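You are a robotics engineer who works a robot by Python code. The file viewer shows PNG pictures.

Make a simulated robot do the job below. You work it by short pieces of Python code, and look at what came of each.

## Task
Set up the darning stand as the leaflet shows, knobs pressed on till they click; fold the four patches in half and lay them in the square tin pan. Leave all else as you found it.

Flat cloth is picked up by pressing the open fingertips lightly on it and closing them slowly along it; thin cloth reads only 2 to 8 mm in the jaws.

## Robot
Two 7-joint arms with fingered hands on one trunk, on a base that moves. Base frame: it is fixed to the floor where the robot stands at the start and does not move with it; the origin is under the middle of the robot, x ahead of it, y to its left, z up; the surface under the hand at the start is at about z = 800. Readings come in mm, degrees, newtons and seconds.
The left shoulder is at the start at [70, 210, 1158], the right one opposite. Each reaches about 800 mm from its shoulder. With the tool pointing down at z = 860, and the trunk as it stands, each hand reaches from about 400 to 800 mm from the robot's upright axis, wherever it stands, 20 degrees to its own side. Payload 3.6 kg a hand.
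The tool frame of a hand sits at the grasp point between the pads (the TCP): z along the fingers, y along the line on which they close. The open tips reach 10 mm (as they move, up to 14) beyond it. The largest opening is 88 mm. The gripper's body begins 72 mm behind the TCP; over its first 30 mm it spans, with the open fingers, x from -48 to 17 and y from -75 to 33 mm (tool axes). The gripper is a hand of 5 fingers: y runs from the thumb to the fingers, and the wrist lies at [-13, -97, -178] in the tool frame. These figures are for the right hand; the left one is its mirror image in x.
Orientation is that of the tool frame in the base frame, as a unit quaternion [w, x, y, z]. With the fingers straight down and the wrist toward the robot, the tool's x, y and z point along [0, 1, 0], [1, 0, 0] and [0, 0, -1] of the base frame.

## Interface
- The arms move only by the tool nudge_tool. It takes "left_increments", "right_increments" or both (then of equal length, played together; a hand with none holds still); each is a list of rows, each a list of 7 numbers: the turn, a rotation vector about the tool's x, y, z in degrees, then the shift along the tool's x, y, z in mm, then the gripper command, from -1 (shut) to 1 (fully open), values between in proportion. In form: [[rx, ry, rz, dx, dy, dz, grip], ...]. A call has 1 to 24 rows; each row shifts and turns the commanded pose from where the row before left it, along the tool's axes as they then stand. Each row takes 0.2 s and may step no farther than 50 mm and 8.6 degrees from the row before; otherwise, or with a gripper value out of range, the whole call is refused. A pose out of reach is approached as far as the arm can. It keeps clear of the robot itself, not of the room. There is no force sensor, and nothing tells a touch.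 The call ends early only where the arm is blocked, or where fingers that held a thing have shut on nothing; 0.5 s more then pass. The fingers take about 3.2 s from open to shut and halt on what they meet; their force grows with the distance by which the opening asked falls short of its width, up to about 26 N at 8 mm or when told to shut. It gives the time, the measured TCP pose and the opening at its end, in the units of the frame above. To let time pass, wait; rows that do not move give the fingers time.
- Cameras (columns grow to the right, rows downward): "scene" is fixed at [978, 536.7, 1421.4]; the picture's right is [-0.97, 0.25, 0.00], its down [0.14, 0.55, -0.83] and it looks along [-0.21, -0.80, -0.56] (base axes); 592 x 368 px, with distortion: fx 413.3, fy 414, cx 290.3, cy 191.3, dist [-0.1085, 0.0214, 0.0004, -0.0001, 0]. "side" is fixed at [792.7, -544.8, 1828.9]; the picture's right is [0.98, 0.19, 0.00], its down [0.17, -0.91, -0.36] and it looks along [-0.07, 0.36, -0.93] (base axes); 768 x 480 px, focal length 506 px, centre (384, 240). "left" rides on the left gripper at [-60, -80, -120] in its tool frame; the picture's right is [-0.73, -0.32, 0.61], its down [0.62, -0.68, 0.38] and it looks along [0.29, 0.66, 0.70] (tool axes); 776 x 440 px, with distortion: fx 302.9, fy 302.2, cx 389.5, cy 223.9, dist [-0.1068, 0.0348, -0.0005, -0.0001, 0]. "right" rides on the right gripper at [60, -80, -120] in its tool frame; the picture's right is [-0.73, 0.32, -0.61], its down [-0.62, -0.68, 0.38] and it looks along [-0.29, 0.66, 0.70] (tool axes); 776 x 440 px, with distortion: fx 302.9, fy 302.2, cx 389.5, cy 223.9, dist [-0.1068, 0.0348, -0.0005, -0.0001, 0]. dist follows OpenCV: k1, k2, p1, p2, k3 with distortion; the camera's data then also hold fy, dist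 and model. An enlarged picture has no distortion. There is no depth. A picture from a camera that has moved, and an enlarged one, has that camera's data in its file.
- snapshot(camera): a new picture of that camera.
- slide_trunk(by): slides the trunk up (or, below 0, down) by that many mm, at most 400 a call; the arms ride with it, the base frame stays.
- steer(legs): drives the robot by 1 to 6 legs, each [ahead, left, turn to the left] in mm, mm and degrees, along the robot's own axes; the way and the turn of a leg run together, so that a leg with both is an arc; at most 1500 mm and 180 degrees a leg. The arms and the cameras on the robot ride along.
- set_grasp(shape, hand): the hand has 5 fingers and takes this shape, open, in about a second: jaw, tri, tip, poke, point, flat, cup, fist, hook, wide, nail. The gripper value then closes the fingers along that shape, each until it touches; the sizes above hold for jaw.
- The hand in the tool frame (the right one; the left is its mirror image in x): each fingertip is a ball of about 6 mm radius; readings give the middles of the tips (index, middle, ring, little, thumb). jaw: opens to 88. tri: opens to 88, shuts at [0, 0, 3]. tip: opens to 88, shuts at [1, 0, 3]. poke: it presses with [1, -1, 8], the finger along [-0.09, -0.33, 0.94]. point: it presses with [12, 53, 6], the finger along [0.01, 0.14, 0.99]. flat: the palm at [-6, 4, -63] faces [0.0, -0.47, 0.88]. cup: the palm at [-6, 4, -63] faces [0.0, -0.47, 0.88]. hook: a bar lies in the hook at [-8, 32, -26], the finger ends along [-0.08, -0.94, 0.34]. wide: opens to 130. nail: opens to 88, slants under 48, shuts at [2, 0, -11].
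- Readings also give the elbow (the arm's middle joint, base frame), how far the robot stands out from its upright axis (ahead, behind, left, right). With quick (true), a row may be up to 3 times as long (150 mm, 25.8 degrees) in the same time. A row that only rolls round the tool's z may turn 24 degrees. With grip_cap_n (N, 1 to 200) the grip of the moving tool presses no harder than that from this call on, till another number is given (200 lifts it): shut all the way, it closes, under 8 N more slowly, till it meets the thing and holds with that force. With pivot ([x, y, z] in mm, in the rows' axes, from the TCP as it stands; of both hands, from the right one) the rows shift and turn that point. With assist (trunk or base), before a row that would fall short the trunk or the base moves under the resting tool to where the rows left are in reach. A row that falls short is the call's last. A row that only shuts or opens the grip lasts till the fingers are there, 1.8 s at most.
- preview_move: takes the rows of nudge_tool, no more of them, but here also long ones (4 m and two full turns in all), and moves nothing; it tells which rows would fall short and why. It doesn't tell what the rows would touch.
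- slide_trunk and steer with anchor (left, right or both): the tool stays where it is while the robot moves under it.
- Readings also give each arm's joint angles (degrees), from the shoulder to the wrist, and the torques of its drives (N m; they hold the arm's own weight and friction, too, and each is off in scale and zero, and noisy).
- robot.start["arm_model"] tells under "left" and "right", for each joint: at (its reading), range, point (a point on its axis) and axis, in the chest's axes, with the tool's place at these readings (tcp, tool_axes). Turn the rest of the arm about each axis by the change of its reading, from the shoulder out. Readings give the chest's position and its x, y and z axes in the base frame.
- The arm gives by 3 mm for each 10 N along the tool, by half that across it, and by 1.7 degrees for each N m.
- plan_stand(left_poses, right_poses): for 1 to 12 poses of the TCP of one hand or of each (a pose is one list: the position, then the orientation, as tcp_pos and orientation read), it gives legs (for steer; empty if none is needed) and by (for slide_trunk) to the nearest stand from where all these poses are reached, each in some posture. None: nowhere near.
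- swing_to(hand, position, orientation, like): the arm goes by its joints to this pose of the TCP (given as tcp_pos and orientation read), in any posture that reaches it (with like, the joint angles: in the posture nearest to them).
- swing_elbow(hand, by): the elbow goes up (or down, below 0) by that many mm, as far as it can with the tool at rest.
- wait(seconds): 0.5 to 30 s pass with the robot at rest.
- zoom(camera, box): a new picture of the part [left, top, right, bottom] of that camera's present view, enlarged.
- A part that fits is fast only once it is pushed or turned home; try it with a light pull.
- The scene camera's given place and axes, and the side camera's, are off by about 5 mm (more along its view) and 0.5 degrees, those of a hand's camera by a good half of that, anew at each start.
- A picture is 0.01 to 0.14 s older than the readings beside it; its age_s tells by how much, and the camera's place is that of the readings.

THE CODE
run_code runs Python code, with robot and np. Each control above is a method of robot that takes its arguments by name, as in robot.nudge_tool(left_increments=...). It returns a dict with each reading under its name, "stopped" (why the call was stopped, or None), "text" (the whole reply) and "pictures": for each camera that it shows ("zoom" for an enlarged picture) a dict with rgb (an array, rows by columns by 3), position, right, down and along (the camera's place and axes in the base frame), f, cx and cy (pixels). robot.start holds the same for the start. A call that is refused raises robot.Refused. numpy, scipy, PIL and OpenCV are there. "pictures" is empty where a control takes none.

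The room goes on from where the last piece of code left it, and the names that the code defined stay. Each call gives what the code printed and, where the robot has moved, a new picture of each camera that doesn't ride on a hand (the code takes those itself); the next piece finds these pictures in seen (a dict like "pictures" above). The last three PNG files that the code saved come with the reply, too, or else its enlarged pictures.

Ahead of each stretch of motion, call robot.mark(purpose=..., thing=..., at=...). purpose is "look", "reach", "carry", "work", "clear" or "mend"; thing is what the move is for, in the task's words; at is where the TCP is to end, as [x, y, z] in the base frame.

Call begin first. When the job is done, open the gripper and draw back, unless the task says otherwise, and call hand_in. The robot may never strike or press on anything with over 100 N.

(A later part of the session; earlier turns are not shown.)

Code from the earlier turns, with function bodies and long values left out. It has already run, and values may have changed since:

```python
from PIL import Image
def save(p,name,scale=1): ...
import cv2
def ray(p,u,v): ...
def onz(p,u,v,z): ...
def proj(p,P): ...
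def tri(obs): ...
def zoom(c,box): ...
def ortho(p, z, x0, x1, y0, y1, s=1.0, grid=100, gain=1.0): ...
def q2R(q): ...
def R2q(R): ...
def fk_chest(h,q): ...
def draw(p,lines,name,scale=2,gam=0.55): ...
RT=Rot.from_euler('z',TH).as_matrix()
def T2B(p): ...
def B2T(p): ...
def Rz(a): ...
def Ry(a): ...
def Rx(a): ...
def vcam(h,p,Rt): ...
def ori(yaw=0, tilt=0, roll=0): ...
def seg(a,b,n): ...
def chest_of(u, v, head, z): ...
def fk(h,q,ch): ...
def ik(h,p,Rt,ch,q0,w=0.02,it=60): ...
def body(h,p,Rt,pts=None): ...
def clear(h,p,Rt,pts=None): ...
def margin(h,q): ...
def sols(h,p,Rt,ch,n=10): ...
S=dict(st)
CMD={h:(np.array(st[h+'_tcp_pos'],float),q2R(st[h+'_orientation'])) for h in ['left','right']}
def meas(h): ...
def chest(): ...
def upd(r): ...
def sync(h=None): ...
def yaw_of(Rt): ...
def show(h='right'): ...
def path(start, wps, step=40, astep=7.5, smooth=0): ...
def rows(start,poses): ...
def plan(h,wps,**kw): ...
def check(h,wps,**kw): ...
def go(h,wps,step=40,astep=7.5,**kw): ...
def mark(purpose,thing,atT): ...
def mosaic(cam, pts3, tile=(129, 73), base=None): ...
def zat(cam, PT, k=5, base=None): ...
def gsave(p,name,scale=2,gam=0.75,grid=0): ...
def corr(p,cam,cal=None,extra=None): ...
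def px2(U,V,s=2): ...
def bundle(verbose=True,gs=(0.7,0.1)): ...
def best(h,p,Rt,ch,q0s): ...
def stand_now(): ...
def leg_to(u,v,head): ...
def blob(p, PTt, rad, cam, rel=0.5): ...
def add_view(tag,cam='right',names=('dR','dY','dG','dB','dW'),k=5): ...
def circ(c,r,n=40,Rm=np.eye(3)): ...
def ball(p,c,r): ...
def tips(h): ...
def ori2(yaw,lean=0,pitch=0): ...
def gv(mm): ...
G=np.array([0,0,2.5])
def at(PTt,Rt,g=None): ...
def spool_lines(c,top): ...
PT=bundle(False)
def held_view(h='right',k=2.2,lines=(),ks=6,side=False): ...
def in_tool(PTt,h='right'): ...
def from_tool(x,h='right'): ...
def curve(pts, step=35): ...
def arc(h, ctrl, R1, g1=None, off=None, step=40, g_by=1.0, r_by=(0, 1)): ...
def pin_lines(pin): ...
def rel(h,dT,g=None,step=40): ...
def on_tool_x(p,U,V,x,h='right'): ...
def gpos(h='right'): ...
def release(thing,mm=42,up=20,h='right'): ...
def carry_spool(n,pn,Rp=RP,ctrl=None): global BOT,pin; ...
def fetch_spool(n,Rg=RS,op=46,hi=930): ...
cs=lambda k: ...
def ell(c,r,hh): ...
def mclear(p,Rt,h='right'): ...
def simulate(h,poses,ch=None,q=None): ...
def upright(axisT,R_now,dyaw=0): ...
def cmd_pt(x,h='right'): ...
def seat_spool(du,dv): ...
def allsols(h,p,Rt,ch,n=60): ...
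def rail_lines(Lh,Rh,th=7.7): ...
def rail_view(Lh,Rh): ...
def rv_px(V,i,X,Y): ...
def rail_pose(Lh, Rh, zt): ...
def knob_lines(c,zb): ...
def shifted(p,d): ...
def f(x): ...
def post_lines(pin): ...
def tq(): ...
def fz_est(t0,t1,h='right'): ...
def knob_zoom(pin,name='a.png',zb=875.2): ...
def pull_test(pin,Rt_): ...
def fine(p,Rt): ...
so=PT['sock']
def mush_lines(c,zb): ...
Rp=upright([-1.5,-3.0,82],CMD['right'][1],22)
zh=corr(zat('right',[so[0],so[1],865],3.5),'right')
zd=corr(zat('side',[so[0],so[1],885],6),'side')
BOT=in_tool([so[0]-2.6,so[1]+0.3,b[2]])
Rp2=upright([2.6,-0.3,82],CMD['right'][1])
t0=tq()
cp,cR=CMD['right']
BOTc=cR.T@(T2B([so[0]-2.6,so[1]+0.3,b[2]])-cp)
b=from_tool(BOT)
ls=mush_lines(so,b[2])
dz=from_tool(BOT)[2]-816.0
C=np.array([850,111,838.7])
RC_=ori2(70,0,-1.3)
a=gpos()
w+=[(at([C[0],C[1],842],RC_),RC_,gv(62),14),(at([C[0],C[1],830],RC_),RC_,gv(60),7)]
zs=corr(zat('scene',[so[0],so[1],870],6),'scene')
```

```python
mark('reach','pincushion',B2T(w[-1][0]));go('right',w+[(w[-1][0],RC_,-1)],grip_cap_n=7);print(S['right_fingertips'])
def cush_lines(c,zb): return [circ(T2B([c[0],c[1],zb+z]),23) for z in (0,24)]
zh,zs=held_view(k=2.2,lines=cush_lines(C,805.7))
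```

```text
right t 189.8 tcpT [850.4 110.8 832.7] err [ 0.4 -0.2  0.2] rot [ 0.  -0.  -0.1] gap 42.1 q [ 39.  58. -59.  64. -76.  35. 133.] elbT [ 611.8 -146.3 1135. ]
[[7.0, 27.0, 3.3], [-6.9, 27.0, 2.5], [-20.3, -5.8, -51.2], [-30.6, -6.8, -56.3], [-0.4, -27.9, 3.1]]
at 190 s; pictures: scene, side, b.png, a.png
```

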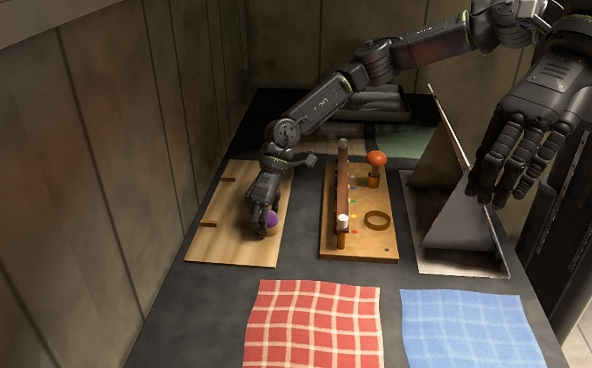

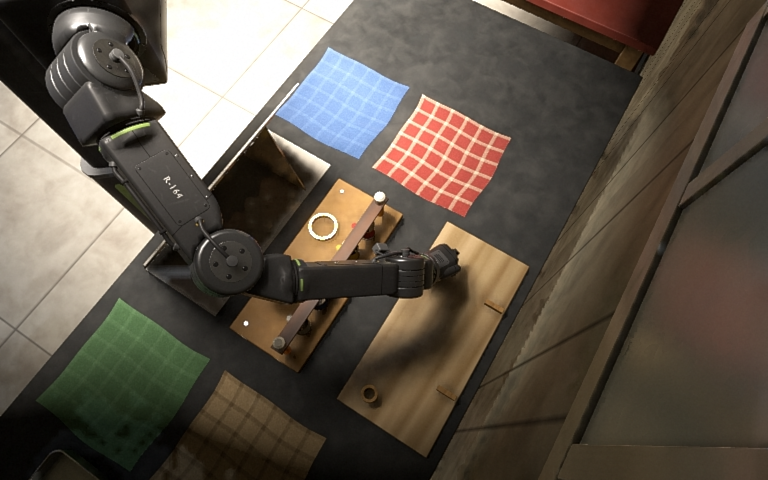

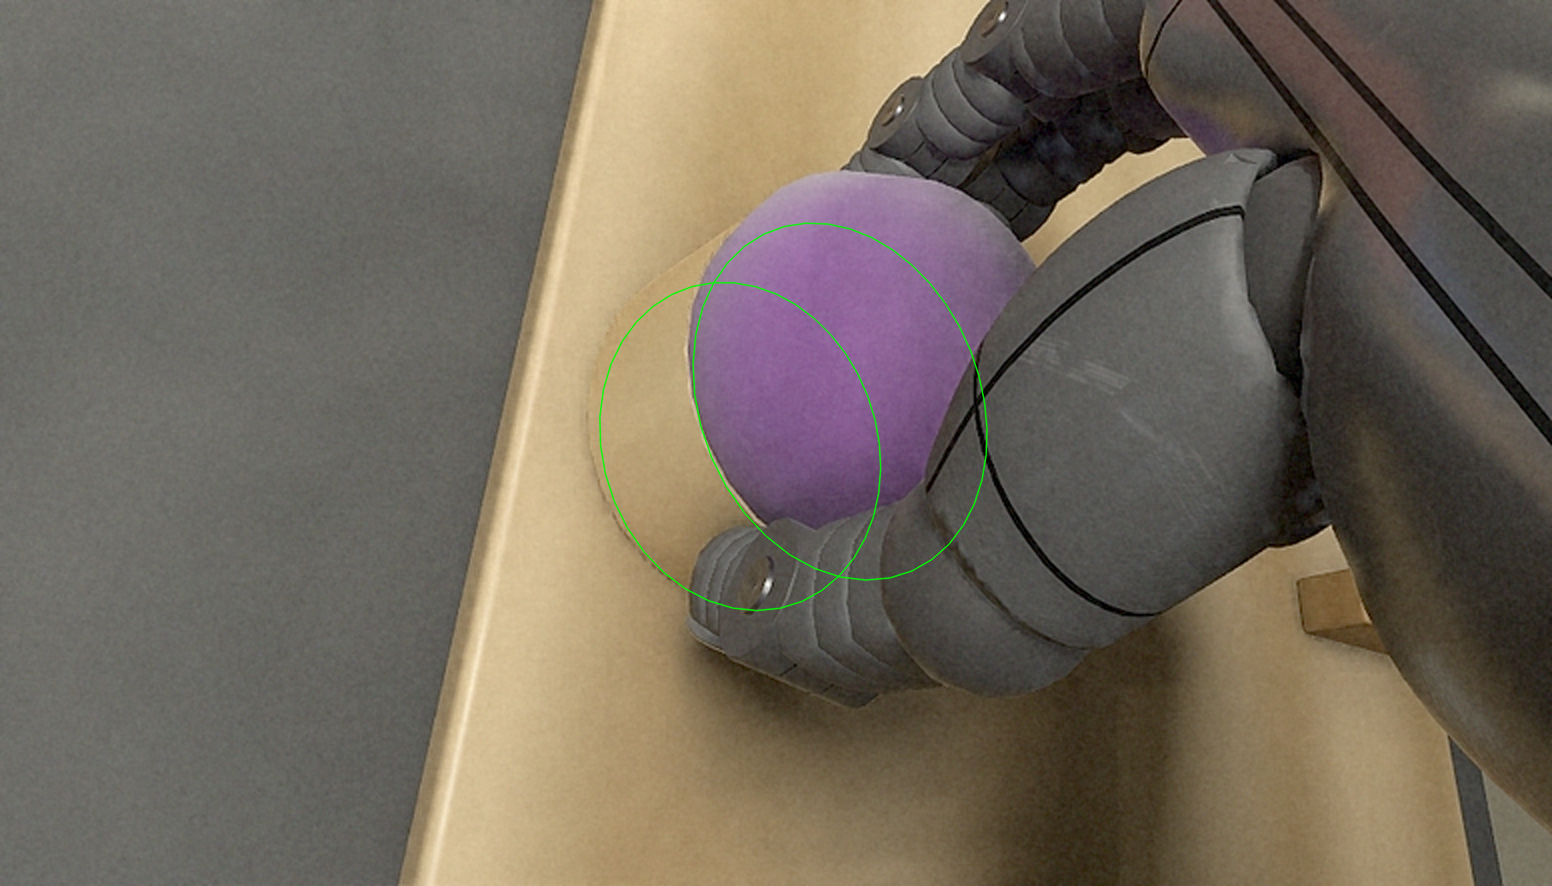

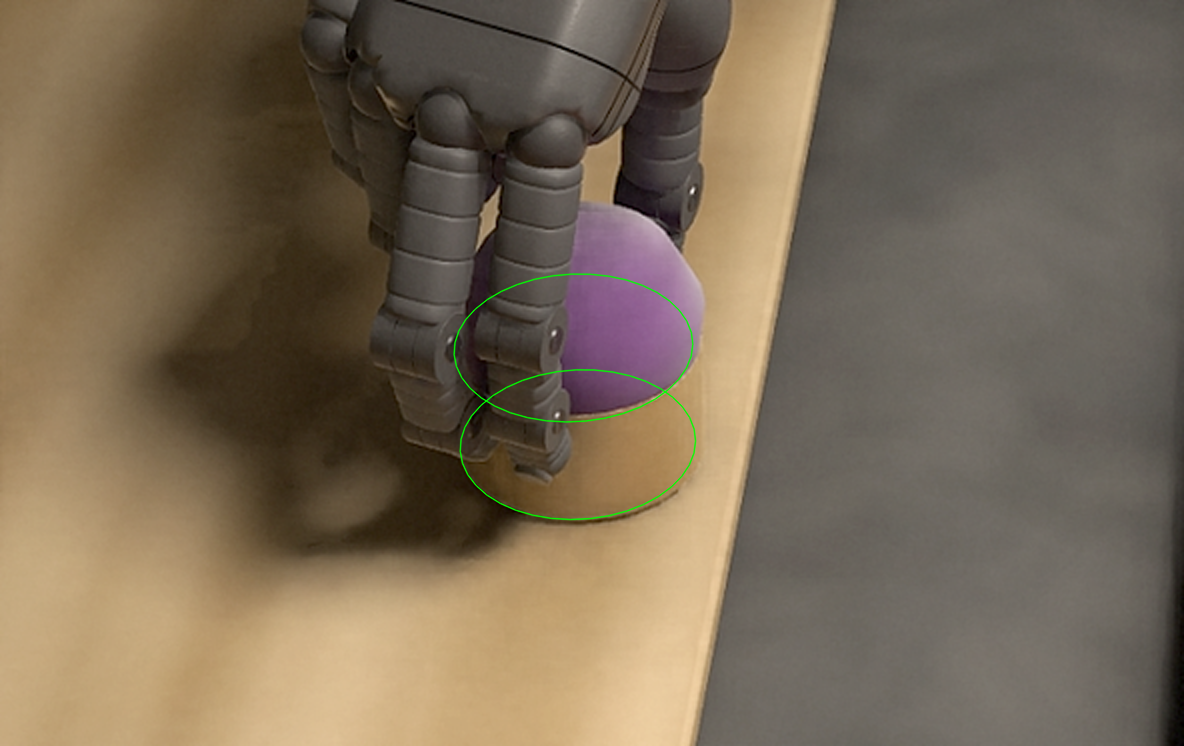

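```python
import inspect
show('right')
print(PT)
```

```text
right t 189.8 tcpT [850.4 110.8 832.7] err [ 0.4 -0.2  0.2] rot [ 0.  -0.  -0.1] gap 42.1 q [ 39.  58. -59.  64. -76.  35. 133.] elbT [ 611.8 -146.3 1135. ]
{'blue': array([ 983.5, -171.6,  851.8]), 'dB': array([650.6, -70.8, 815.8]), 'dG': array([650.9, -10.9, 815.8]), 'dR': array([651.6, 109.3, 815.8]), 'dW': array([ 650.3, -130.8,  815.8]), 'dY': array([651.2,  49.4, 815.8]), 'green': array([864. , -46.8, 851.7]), 'knobL': array([847.4,  50.6, 829.3]), 'knobR': array([852.6, -98. , 829.3]), 'pB': array([681.7, -71.2, 855.4]), 'pG': array([682.2, -11. , 855.4]), 'pR': array([682.9, 109.2, 855.4]), 'pW': array([ 681.5, -131.2,  855.4]), 'pY': array([682.5,  49.2, 855.4]), 'postL': array([682.7, 164. , 888.8]), 'postR': array([ 681.2, -186.1,  888.7]), 'railL': array([938.2, 166.9, 813.4]), 'railR': array([ 918.7, -183.2,  813.4]), 'red': array([987.9,  55.9, 851.8]), 'ring': array([597.5,  69.6, 827.1]), 'screwL': array([582.8, 164.9, 816.2]), 'screwR': array([ 580.9, -185.5,  816.2]), 'sock': array([596.6, -90.2, 849.7]), 'white': array([994.7,  -6.9, 852.3]), 'yellow': array([984.5, 169.8, 851.8])}
at 190 s; pictures: none, as the robot has not moved
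```

```python
BOT=in_tool([848.8,111,805.7]);print(BOT)
Rr=ori2(90,0,-1.3)
rg=PT['ring']
w_=arc('right',[[848.8,111,900],[820,108,950],[660,80,960],[597.5,69.6,930],[597.5,69.6,860]],Rr,off=BOT,step=35,r_by=(.15,.85))
w_+= [(at([597.5,69.6,833],Rr,BOT),Rr,-1,20)]
for x in w_: print(B2T(x[0]+x[1]@BOT))
check('right',w_)
```

```text
[ 1.5 -1.  27. ]
[848.1 111.1 820.5]
[846.2 110.8 840.9]
[840.1 109.9 865. ]
[826.3 107.8 889.8]
[803.6 104.1 910.7]
[774.4  99.4 925.3]
[742.   94.  933.7]
[708.6  88.4 936.5]
[676.1  82.9 934.1]
[646.3  77.9 926.3]
[621.7  73.7 912.7]
[605.6  71.  894.1]
[598.8  69.8 875. ]
[597.5  69.6 860. ]
[597.5  69.6 833. ]
16 rows {'clear': 46, 'margin': 1, 'err': np.float64(0.0), 'q': array([  26.,   86.,  -75.,  121., -117.,   14.,  171.]), 'elbow': array([ 576., -251., 1225.])}
every row is in reach
at 190 s; pictures: scene, side
```

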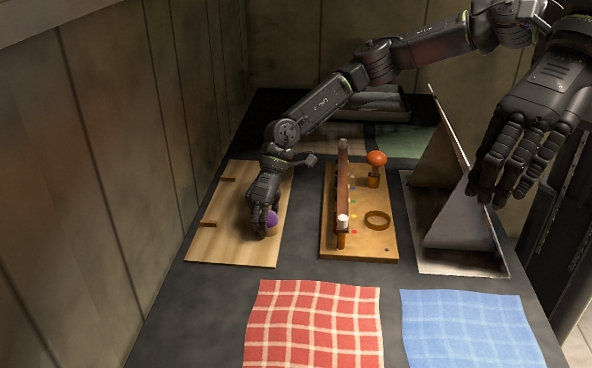

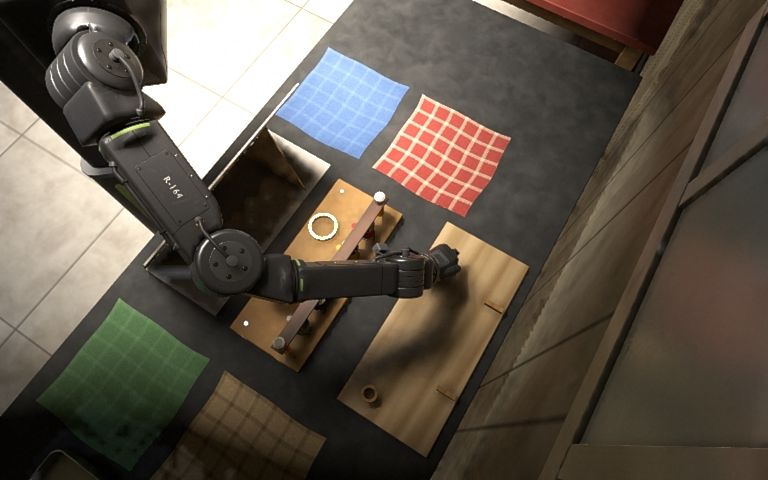

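```python
for yw in (50,60,70,80):
    Rr=ori2(yw,0,-1.3)
    w_=arc('right',[[848.8,111,900],[820,108,950],[660,80,960],[597.5,69.6,930],[597.5,69.6,860]],Rr,off=BOT,step=35,r_by=(.15,.85))
    w_+= [(at([597.5,69.6,833],Rr,BOT),Rr,-1,20)]
    print(yw);check('right',w_)
```

```text
50
16 rows {'clear': -44, 'margin': 1, 'err': np.float64(0.042), 'q': array([ -31.,   12.,   17.,  131., -151.,   66.,  165.]), 'elbow': array([ 304., -180.,  997.])}
right hand would fall short: row 9 (row 9: joint 6, 7 at its end (1 is at the shoulder); short by 11.0 mm and 1.0 degrees; another posture of the arm reaches the last pose; with assist the robot looks for a place from which the rows are in reach)
60
16 rows {'clear': -48, 'margin': 1, 'err': np.float64(0.0), 'q': array([ -33.,   23.,   15.,  129., -142.,   62.,  163.]), 'elbow': array([ 343., -221., 1018.])}
every row is in reach
70
16 rows {'clear': -46, 'margin': 1, 'err': np.float64(0.0), 'q': array([ -35.,   40.,   10.,  127., -132.,   52.,  164.]), 'elbow': array([ 404., -265., 1061.])}
every row is in reach
80
16 rows {'clear': 26, 'margin': 1, 'err': np.float64(0.099), 'q': array([ -36.,   65.,   -2.,  124., -124.,   33.,  170.]), 'elbow': array([ 499., -285., 1147.])}
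every row is in reach
at 190 s; pictures: scene, side
```

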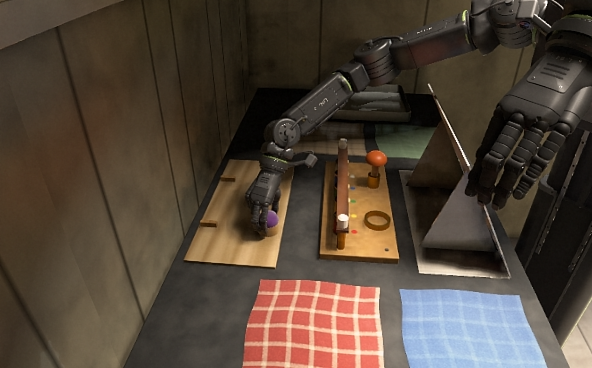

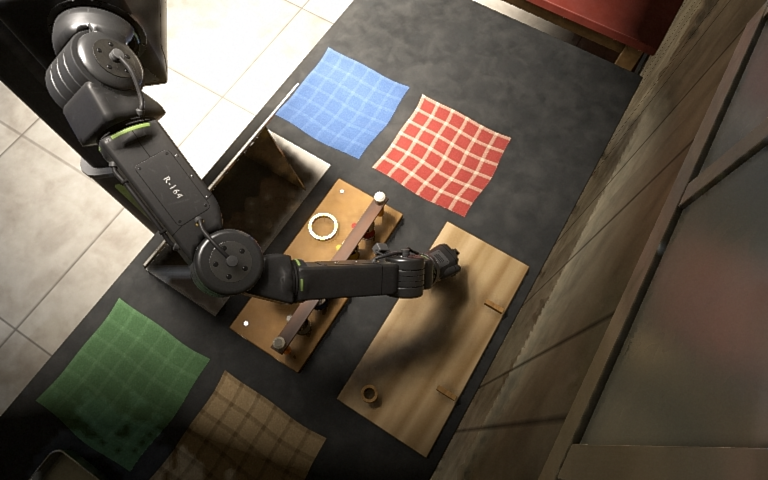

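```python
for yw in (90,95,100,110):
    Rr=ori2(yw,0,-1.3)
    w_=arc('right',[[848.8,111,900],[820,108,950],[660,80,960],[597.5,69.6,930],[597.5,69.6,860]],Rr,off=BOT,step=35,r_by=(.1,.7))
    w_+= [(at([597.5,69.6,833],Rr,BOT),Rr,-1,20)]
    print(yw);check('right',w_)
print(robot.start['arm_model'])
```

```text
90
16 rows {'clear': 46, 'margin': 1, 'err': np.float64(0.0), 'q': array([  25.,   86.,  -74.,  121., -116.,   14.,  171.]), 'elbow': array([ 576., -251., 1225.])}
every row is in reach
95
16 rows {'clear': 53, 'margin': 18, 'err': np.float64(0.0), 'q': array([  25.,   85.,  -72.,  119., -100.,   16.,  151.]), 'elbow': array([ 577., -250., 1223.])}
every row is in reach
100
16 rows {'clear': 60, 'margin': 19, 'err': np.float64(0.0), 'q': array([ 24.,  85., -70., 118., -88.,  19., 136.]), 'elbow': array([ 578., -248., 1220.])}
every row is in reach
110
16 rows {'clear': 75, 'margin': 23, 'err': np.float64(0.0), 'q': array([ 24.,  83., -68., 115., -76.,  27., 117.]), 'elbow': array([ 580., -244., 1213.])}
every row is in reach
{'left': {'at': [124.9, 26.98, -112.87, 98.53, 84.21, -66.81, 73.14], 'range': [[-66.0, 170.0], [-23.0, 147.0], [-147.0, 147.0], [2.0, 144.0], [-164.0, 164.0], [-81.0, 81.0], [-172.0, 172.0]], 'point': [[67.4, 143.5, 0.2], [67.4, 211.4, 0.1], [134.6, 253.2, 47.1], [307.7, 326.9, 154.6], [373.2, 254.5, 154.8], [462.5, 80.3, 124.6], [495.7, 80.3, 80.7]], 'axis': [[0.0, -1.0, 0.001], [-0.5739, 0.0008, 0.8189], [-0.7298, -0.4543, -0.511], [0.3844, 0.3454, -0.8561], [-0.4509, 0.8795, 0.1524], [-0.7626, -0.2909, -0.5777], [-0.6039, 0.0001, 0.7971]], 'slides': [False, False, False, False, False, False, False], 'tcp': [559.8, 67.7, -53.0], 'tool_axes': [[-0.0006, 1.0, -0.0006], [1.0, 0.0006, 0.0026], [0.0026, -0.0005, -1.0]]}, 'right': {'at': [7.65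, 132.12, -32.68, 129.15, 84.38, -16.23, 41.88], 'range': [[-66.0, 170.0], [-23.0, 147.0], [-147.0, 147.0], [2.0, 144.0], [-164.0, 164.0], [-81.0, 81.0], [-172.0, 172.0]], 'point': [[67.4, -141.2, 0.4], [67.4, -209.1, 0.5], [59.1, -277.3, 61.7], [65.4, -447.0, 196.3], [149.2, -453.0, 146.6], [297.0, -416.0, 20.1], [330.2, -416.0, -23.7]], 'axis': [[0.0, -1.0, 0.001], [-0.9908, -0.0001, -0.1354], [-0.0908, -0.7411, 0.6652], [0.4504, 0.5652, 0.6912], [0.7462, 0.1869, -0.639], [0.532, -0.7444, 0.4036], [0.6045, 0.0002, -0.7966]], 'slides': [False, False, False, False, False, False, False], 'tcp': [394.5, -403.4, -157.4], 'tool_axes': [[-0.0003, 1.0, 0.0], [1.0, 0.0003, 0.0034], [0.0034, 0.0, -1.0]]}}
at 190 s; pictures: scene, side
```

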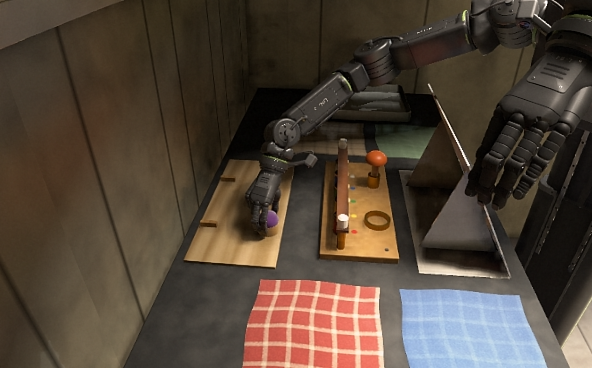

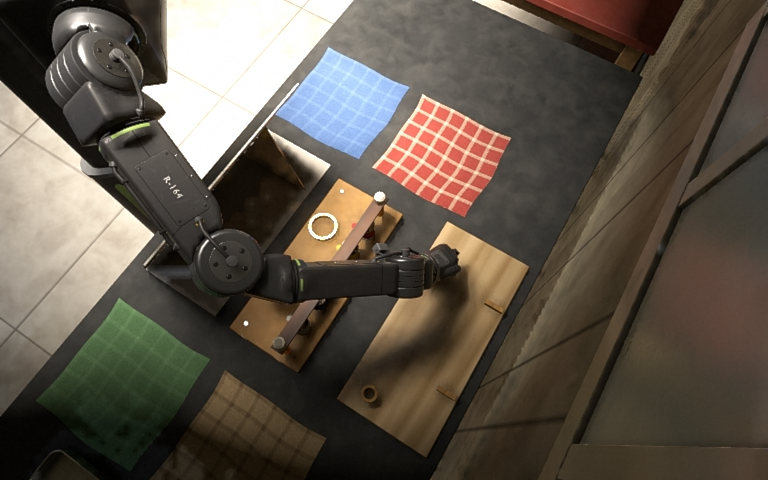

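```python
Rr=ori2(100,0,-1.3)
w_=arc('right',[[848.8,111,900],[820,108,950],[660,80,960],[597.5,69.6,930],[597.5,69.6,860]],Rr,off=BOT,step=35,r_by=(.1,.7))
w_+= [(at([597.5,69.6,832],Rr,BOT),Rr,-1,15)]
mark('carry','pincushion',B2T(at([597.5,69.6,815.85],Rr,BOT)))
go('right',w_)
cb=from_tool(BOT);print(cb)
ls=[(l,(0,255,0)) for l in cush_lines(cb,cb[2])]+[(circ(T2B(PT['ring']),24.7),(255,0,0)),(circ(T2B(PT['ring']),30.5),(255,0,0))]
zh,zs=held_view('right',2.2,ls,6)
zd=corr(zat('side',cb,6),'side');draw(zd,ls,'c.png',scale=1.5,gam=.7)
```

```text
right t 193.7 tcpT [599.2  69.8 859.3] err [ 0.2 -0.4  0.3] rot [-0.1  0.1  0. ] gap 41.8 q [ 23.  85. -69. 118. -89.  19. 137.] elbT [ 576.2 -249.7 1221. ]
[597.6  69.2 832.3]
at 194 s; pictures: scene, side, b.png, a.png, c.png
```

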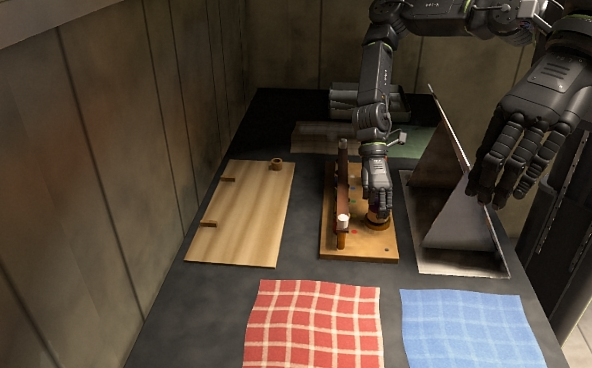

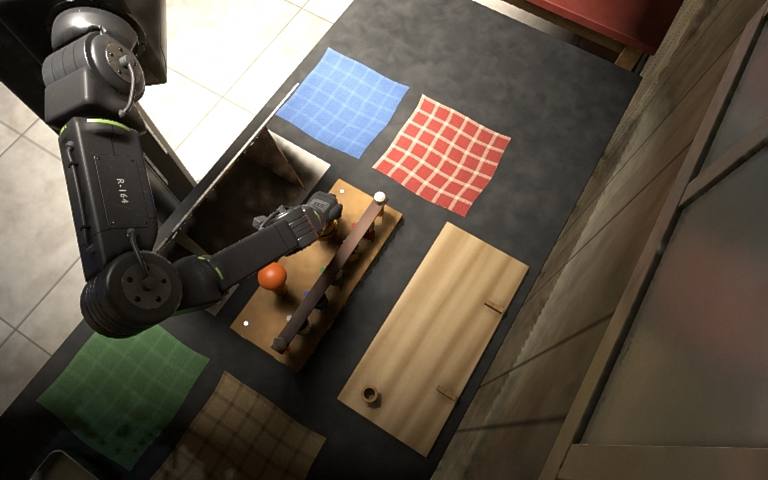

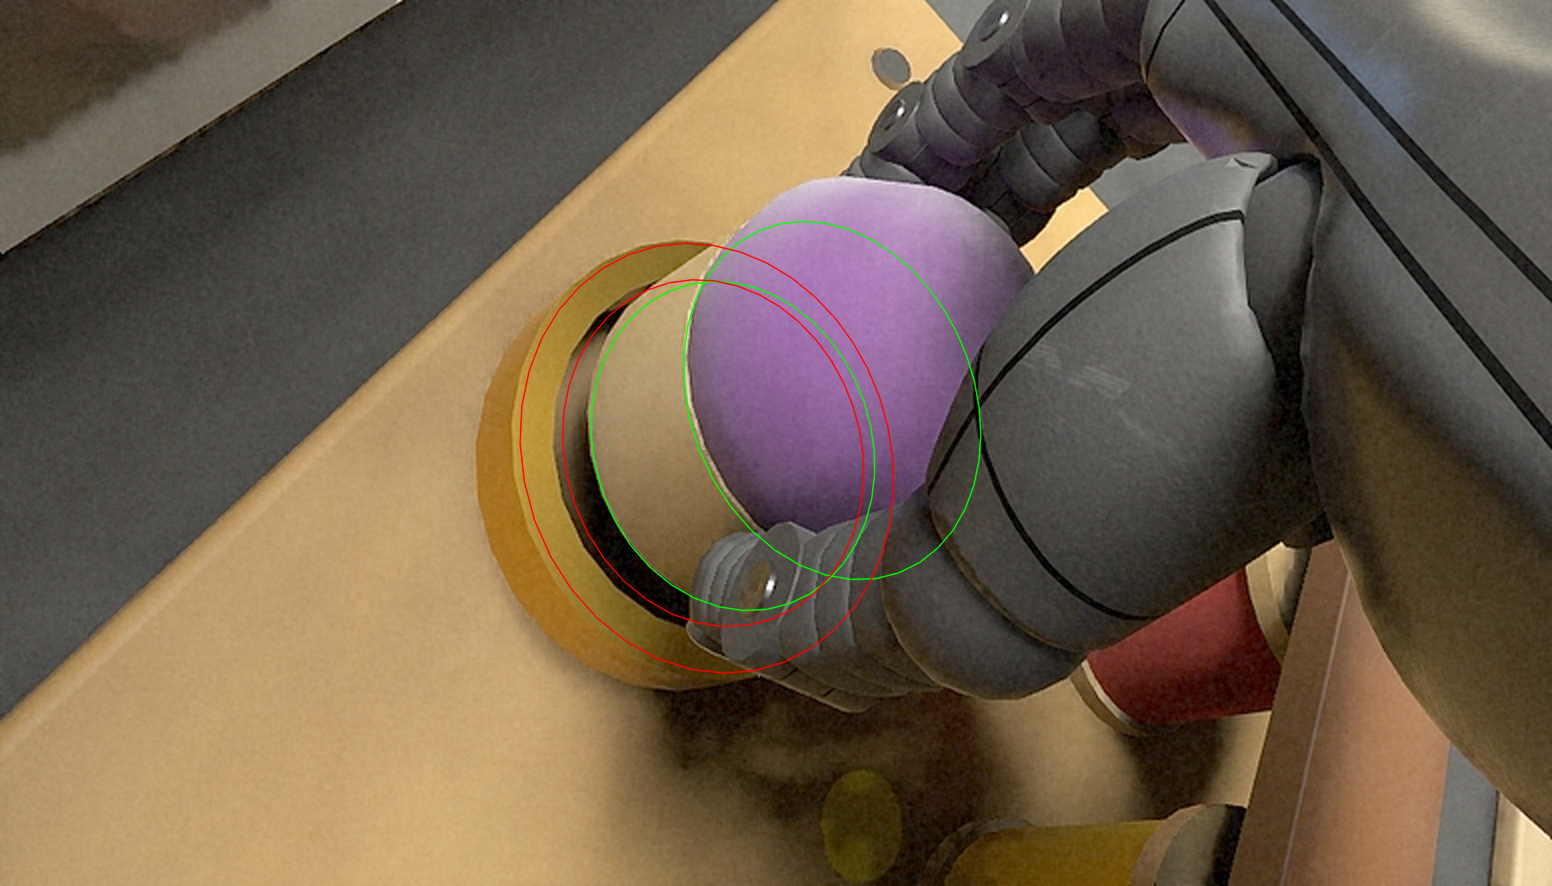

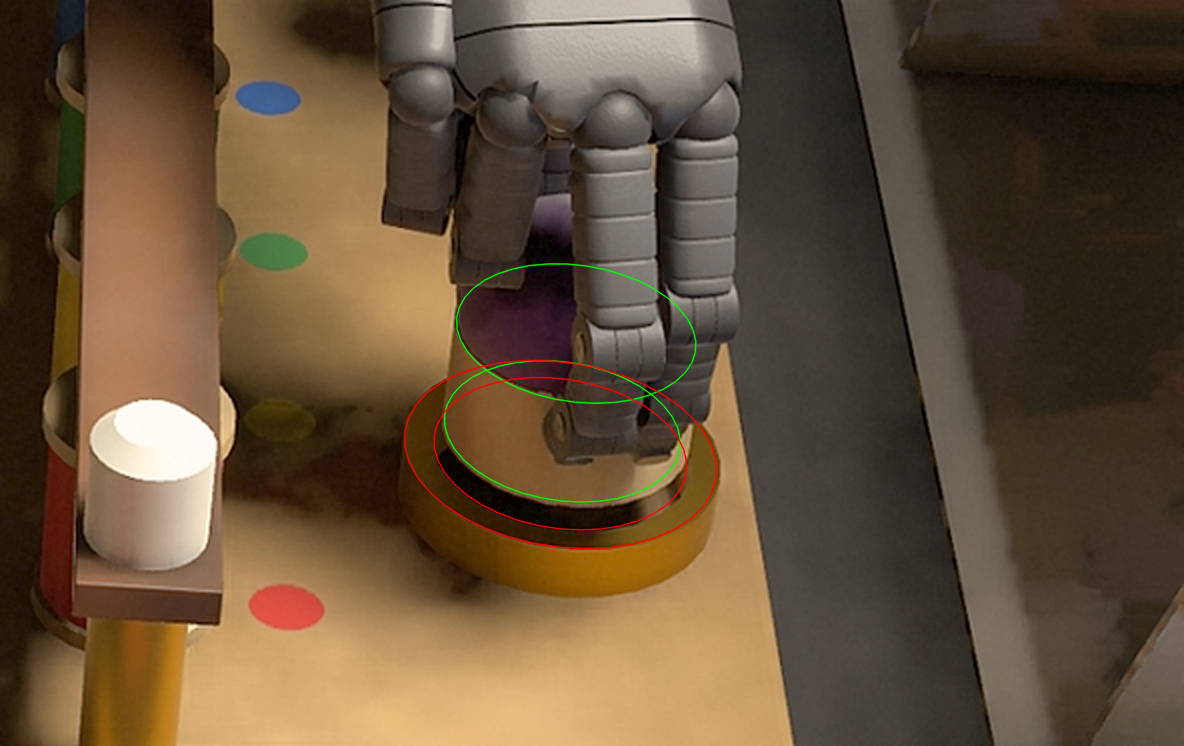

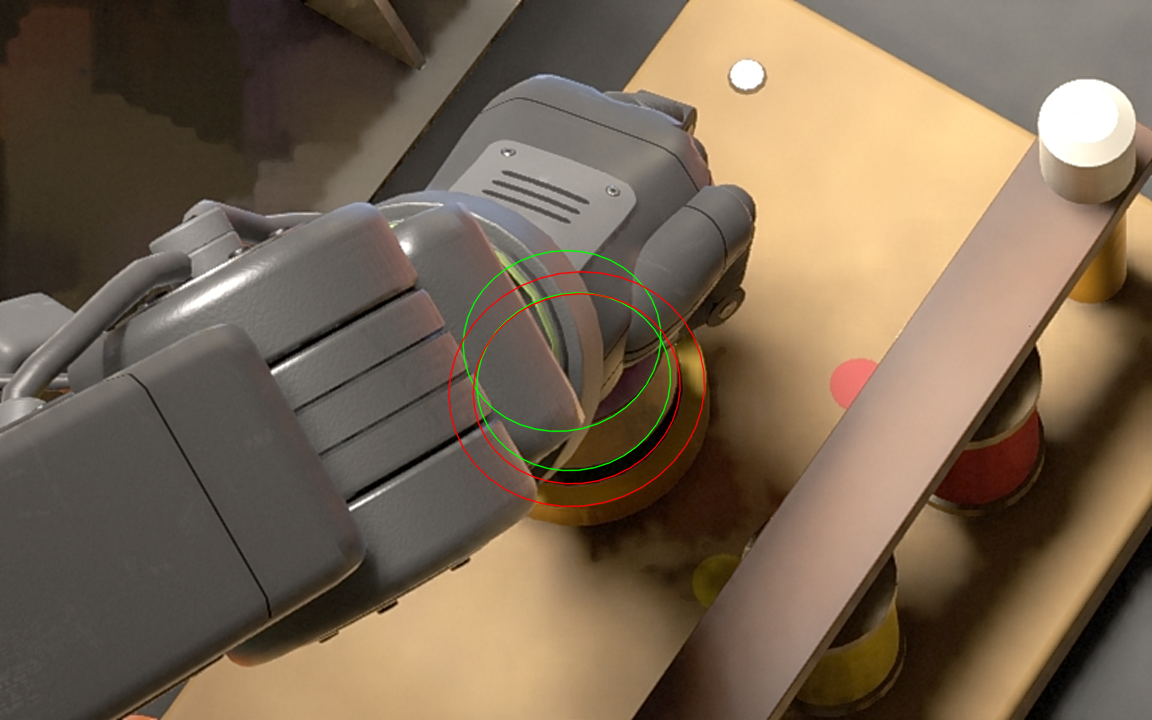

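```python
t0=tq()
go('right',[(at([597.6,69.7,815.4],Rr,BOT),Rr,-1,5)])
cb=from_tool(BOT);print(cb,fz_est(t0,tq()))
ls=[(circ(T2B([cb[0],cb[1],815.85+24]),24),(0,255,0))]+[(circ(T2B(PT['ring']),24.7),(255,0,0)),(circ(T2B(PT['ring']),30.5),(255,0,0))]
zh,zs=held_view('right',2.2,ls,6)
```

```text
right t 195.0 tcpT [599.6  69.7 842.9] err [ 0.6 -0.7  0.5] rot [-0.1 -0.   0. ] gap 41.8 q [ 22.  82. -70. 115. -89.  18. 135.] elbT [ 577.6 -244.9 1209. ]
[598.2  69.  815.9] [-0.  -0.  -0.5]
at 195 s; pictures: scene, side, b.png, a.png
```

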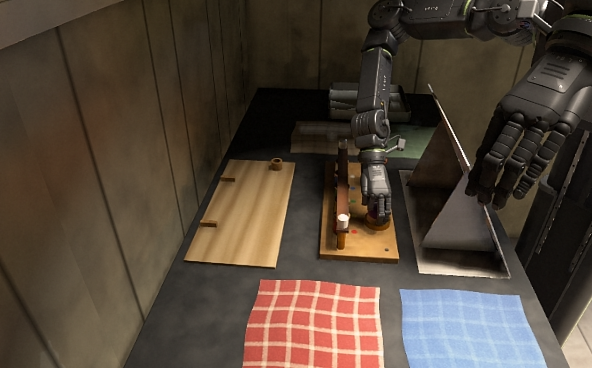

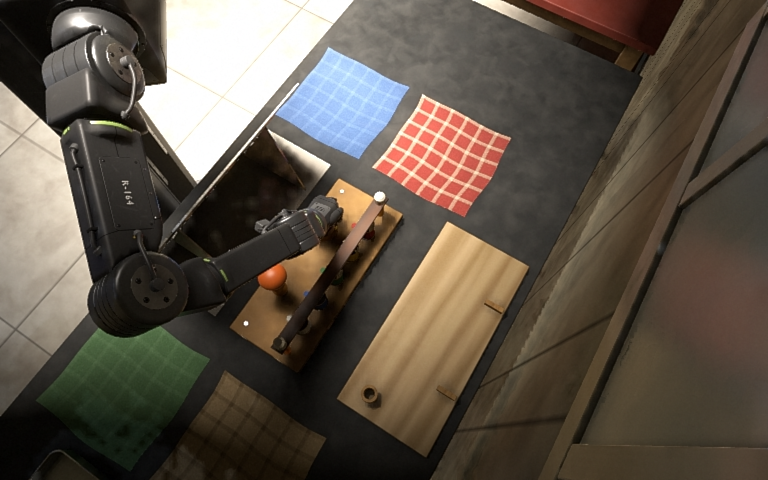

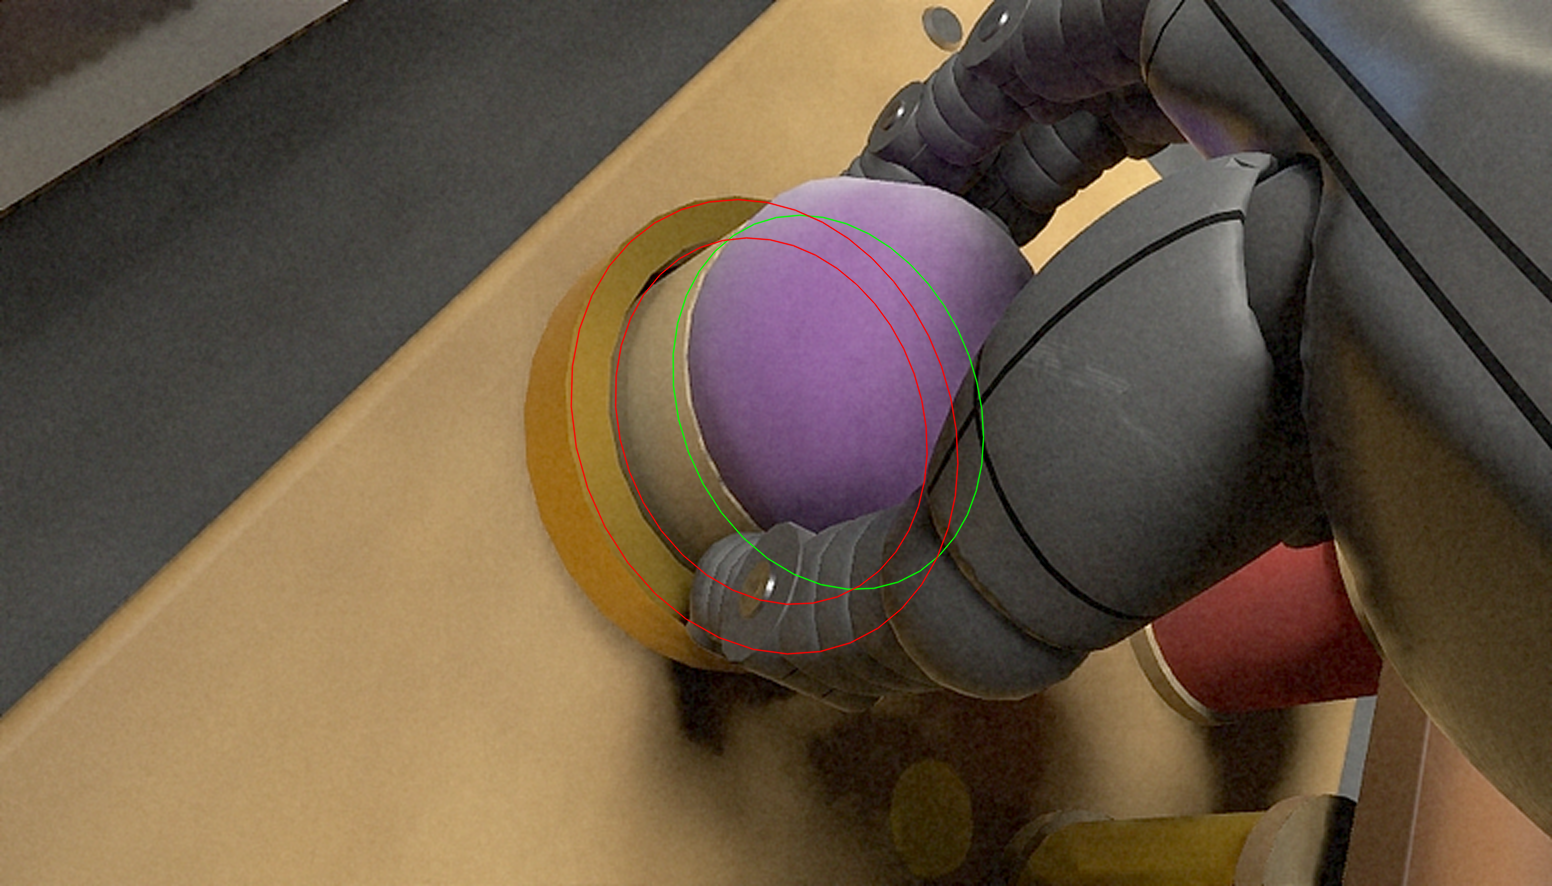

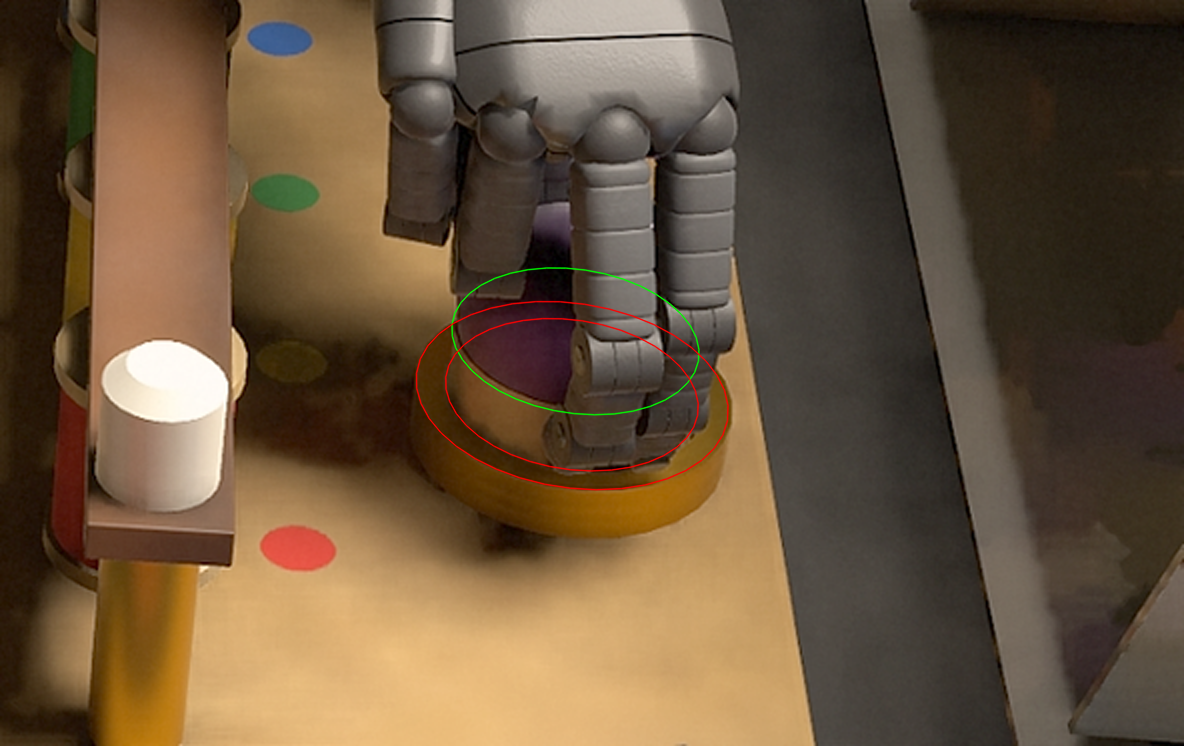

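```python
release('pincushion',64)
zs=corr(zat('scene',PT['ring'],6),'scene');draw(zs,ls,'a.png',gam=.7,scale=1.5)
z1=corr(zat('side',[590,375,800],2.2),'side');draw(z1,[],'b.png',gam=.9,scale=1.6)
z2=corr(zoom('scene',[200,230,592,368]),'scene');draw(z2,[],'c.png',gam=.9,scale=2)
```

```text
right t 196.7 tcpT [599.9  69.7 843. ] err [ 0.8 -0.7  0.6] rot [-0.1 -0.   0. ] gap 65.9 q [ 22.  82. -70. 115. -89.  18. 135.] elbT [ 577.6 -244.9 1209. ]
at 197 s; pictures: scene, side, a.png, b.png, c.png
```

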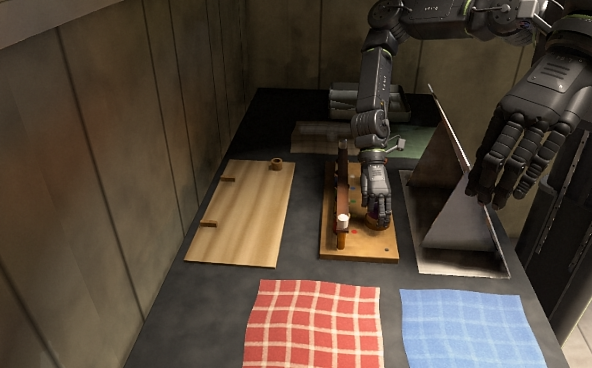

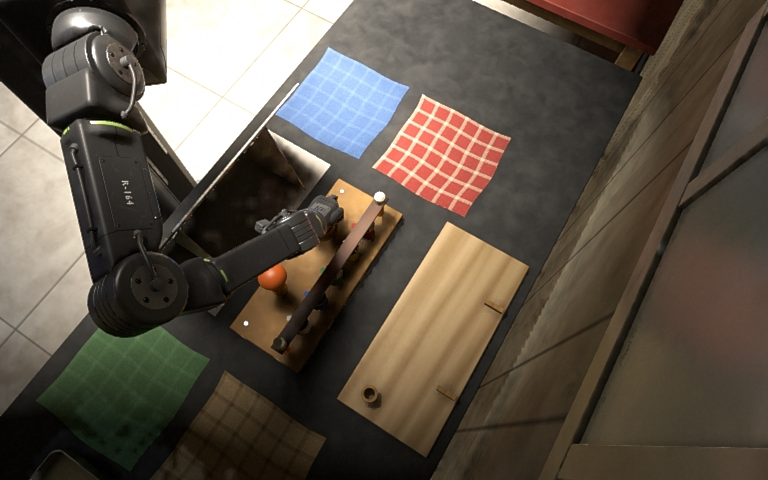

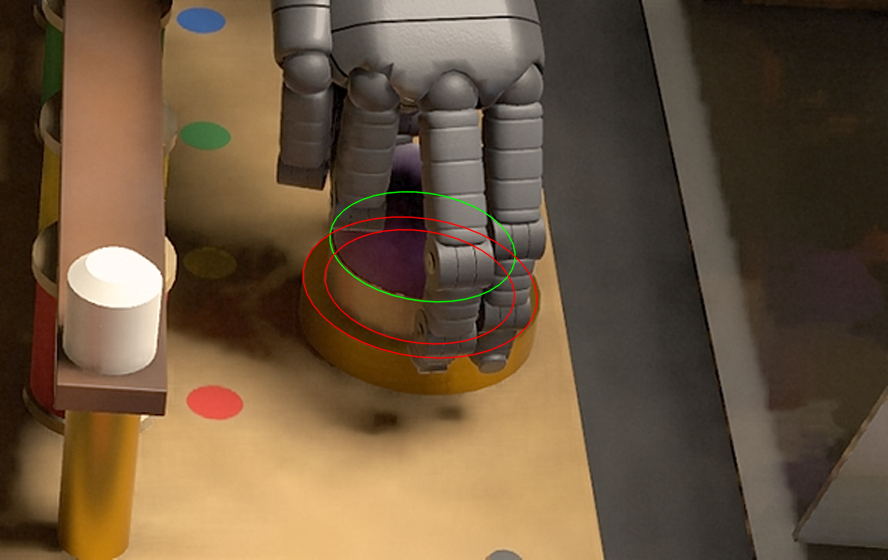

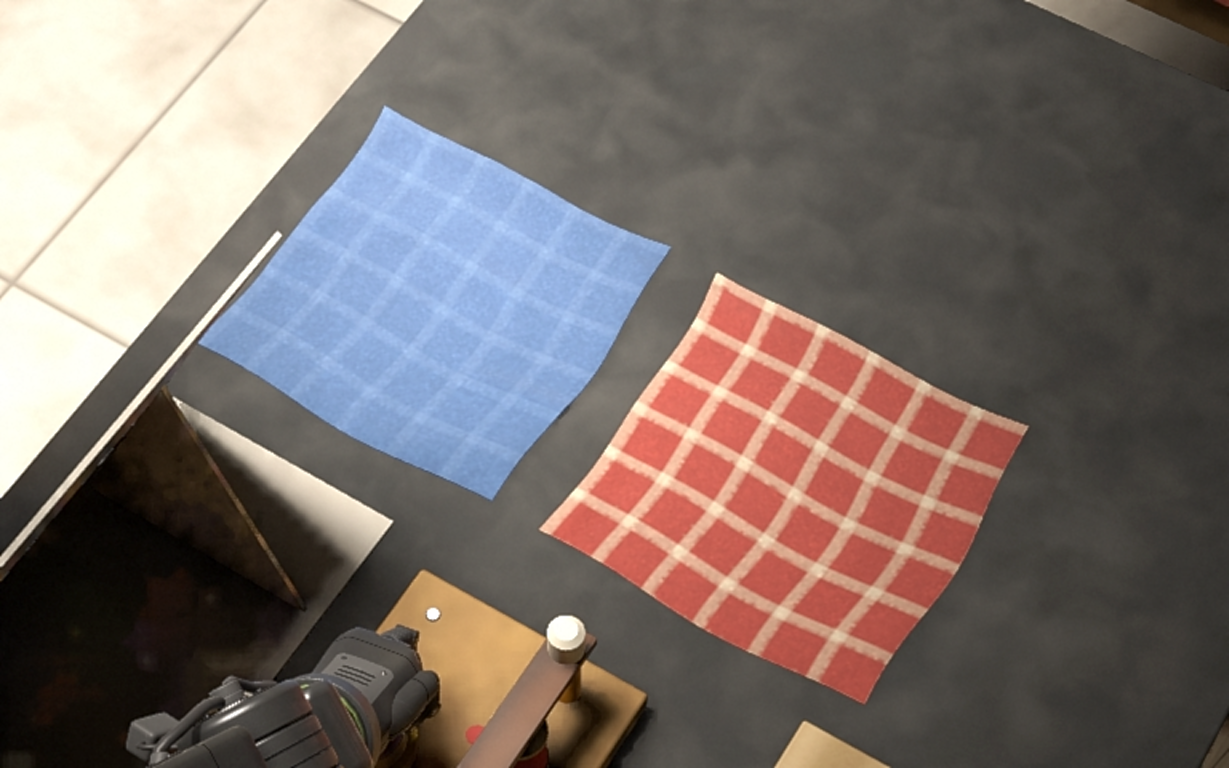

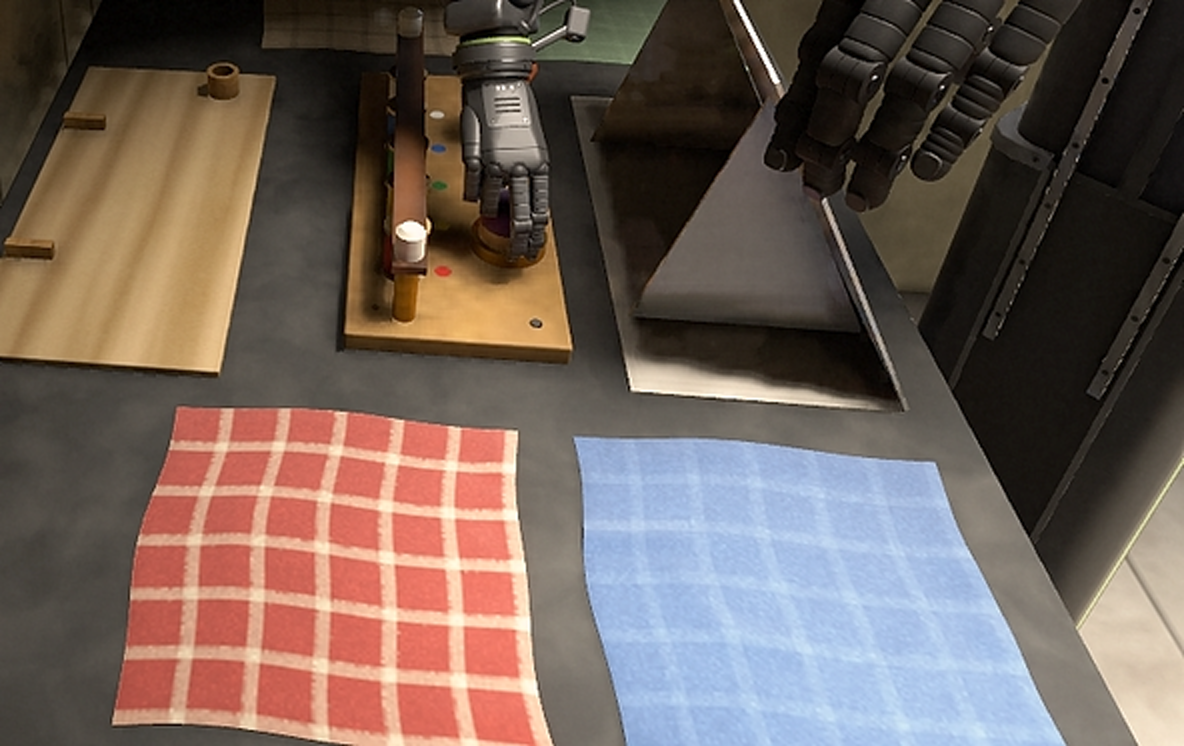

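```python
for nm,U,V_ in [('b',385,106),('b',670,247),('b',494,499),('b',199,343),('r',717,273),('r',1028,427),('r',866,703),('r',540,530)]:
    print(nm,B2T(onz(z1,*px2(U,V_,1.6),801.5)))
for nm,U,V_ in [('r',177,406),('r',518,431),('r',112,723),('b',574,437),('b',935,463)]:
    print('scene',nm,B2T(onz(z2,*px2(U,V_,2),801.5)))
def orthoT(p,z,u0,u1,v0,v1,s=2.0,grid=50,gam=1.0,lines=()):
    H=int((u1-u0)*s);W=int((v1-v0)*s)
    X=u1-(np.arange(H)+.5)/s;Y=v1-(np.arange(W)+.5)/s
    XX,YY=np.meshgrid(X,Y,indexing='ij')
    P=np.stack([XX.ravel(),YY.ravel(),np.full(XX.size,float(z))],1)@RT.T
    uv=proj(p,P).astype(np.float32).reshape(H,W,2)
    behind=((P-np.asarray(p['position']))@np.asarray(p['along'])<10).reshape(H,W)
    uv[behind]=-10
    im=cv2.remap(np.asarray(p['rgb']).astype(np.uint8),uv[...,0],uv[...,1],cv2.INTER_CUBIC)
    im=np.ascontiguousarray((255*(im/255.)**gam).astype(np.uint8))
    if grid:
        ov=im.copy()
        for x in range(int(np.ceil(u0/grid))*grid,int(u1),grid):
            r=int((u1-x)*s);cv2.line(ov,(0,r),(W,r),(0,255,255),1)
        for y in range(int(np.ceil(v0/grid))*grid,int(v1),grid):
            c=int((v1-y)*s);cv2.line(ov,(c,0),(c,H),(0,255,255),1)
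        im=cv2.addWeighted(im,.7,ov,.3,0)
        for x in range(int(np.ceil(u0/grid))*grid,int(u1),grid): cv2.putText(im,str(x),(2,int((u1-x)*s)-2),0,.45,(255,255,0),1)
        for y in range(int(np.ceil(v0/grid))*grid,int(v1),grid): cv2.putText(im,str(y),(int((v1-y)*s)+2,12),0,.45,(255,255,0),1)
    for ln in lines:
        col=(0,255,0)
        if isinstance(ln,tuple): ln,col=ln
        ln=np.atleast_2d(ln);xy=np.stack([(v1-ln[:,1])*s-.5,(u1-ln[:,0])*s-.5],1)
        if len(xy)==1: cv2.drawMarker(im,tuple(np.round(xy[0]).astype(int)),col,cv2.MARKER_CROSS,11,1)
        else: cv2.polylines(im,[np.round(xy*16).astype(np.int32)],False,col,1,cv2.LINE_AA,4)
    return im
print(T2B([100,0,0]),RT@[100,0,0])
z3=corr(zoom('side',[0,270,340,480]),'side');draw(z3,[],'a.png',gam=.55,scale=1.6)
z4=corr(zoom('scene',[290,70,440,165]),'scene');draw(z4,[],'b.png',gam=.5,scale=2)
Image.fromarray(orthoT(z3,801.5,280,900,-700,-200,s=1.8,gam=.55)).save('c.png')
```

```text
b [320.7 499.6 801.5]
b [561.7 499.4 801.5]
b [565.3 263.  801.5]
b [326.3 261.3 801.5]
r [601.  497.3 801.5]
r [842.1 497.1 801.5]
r [845.  260.5 801.5]
r [603.7 259.  801.5]
scene r [844.3 261.8 801.5]
scene r [602.6 262.8 801.5]
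scene r [842.  500.  801.5]
scene b [564.3 264.8 801.5]
scene b [323.9 265.3 801.5]
[ 93.5 -35.5   0. ] [ 93.5 -35.5   0. ]
at 197 s; pictures: a.png, b.png, c.png
```

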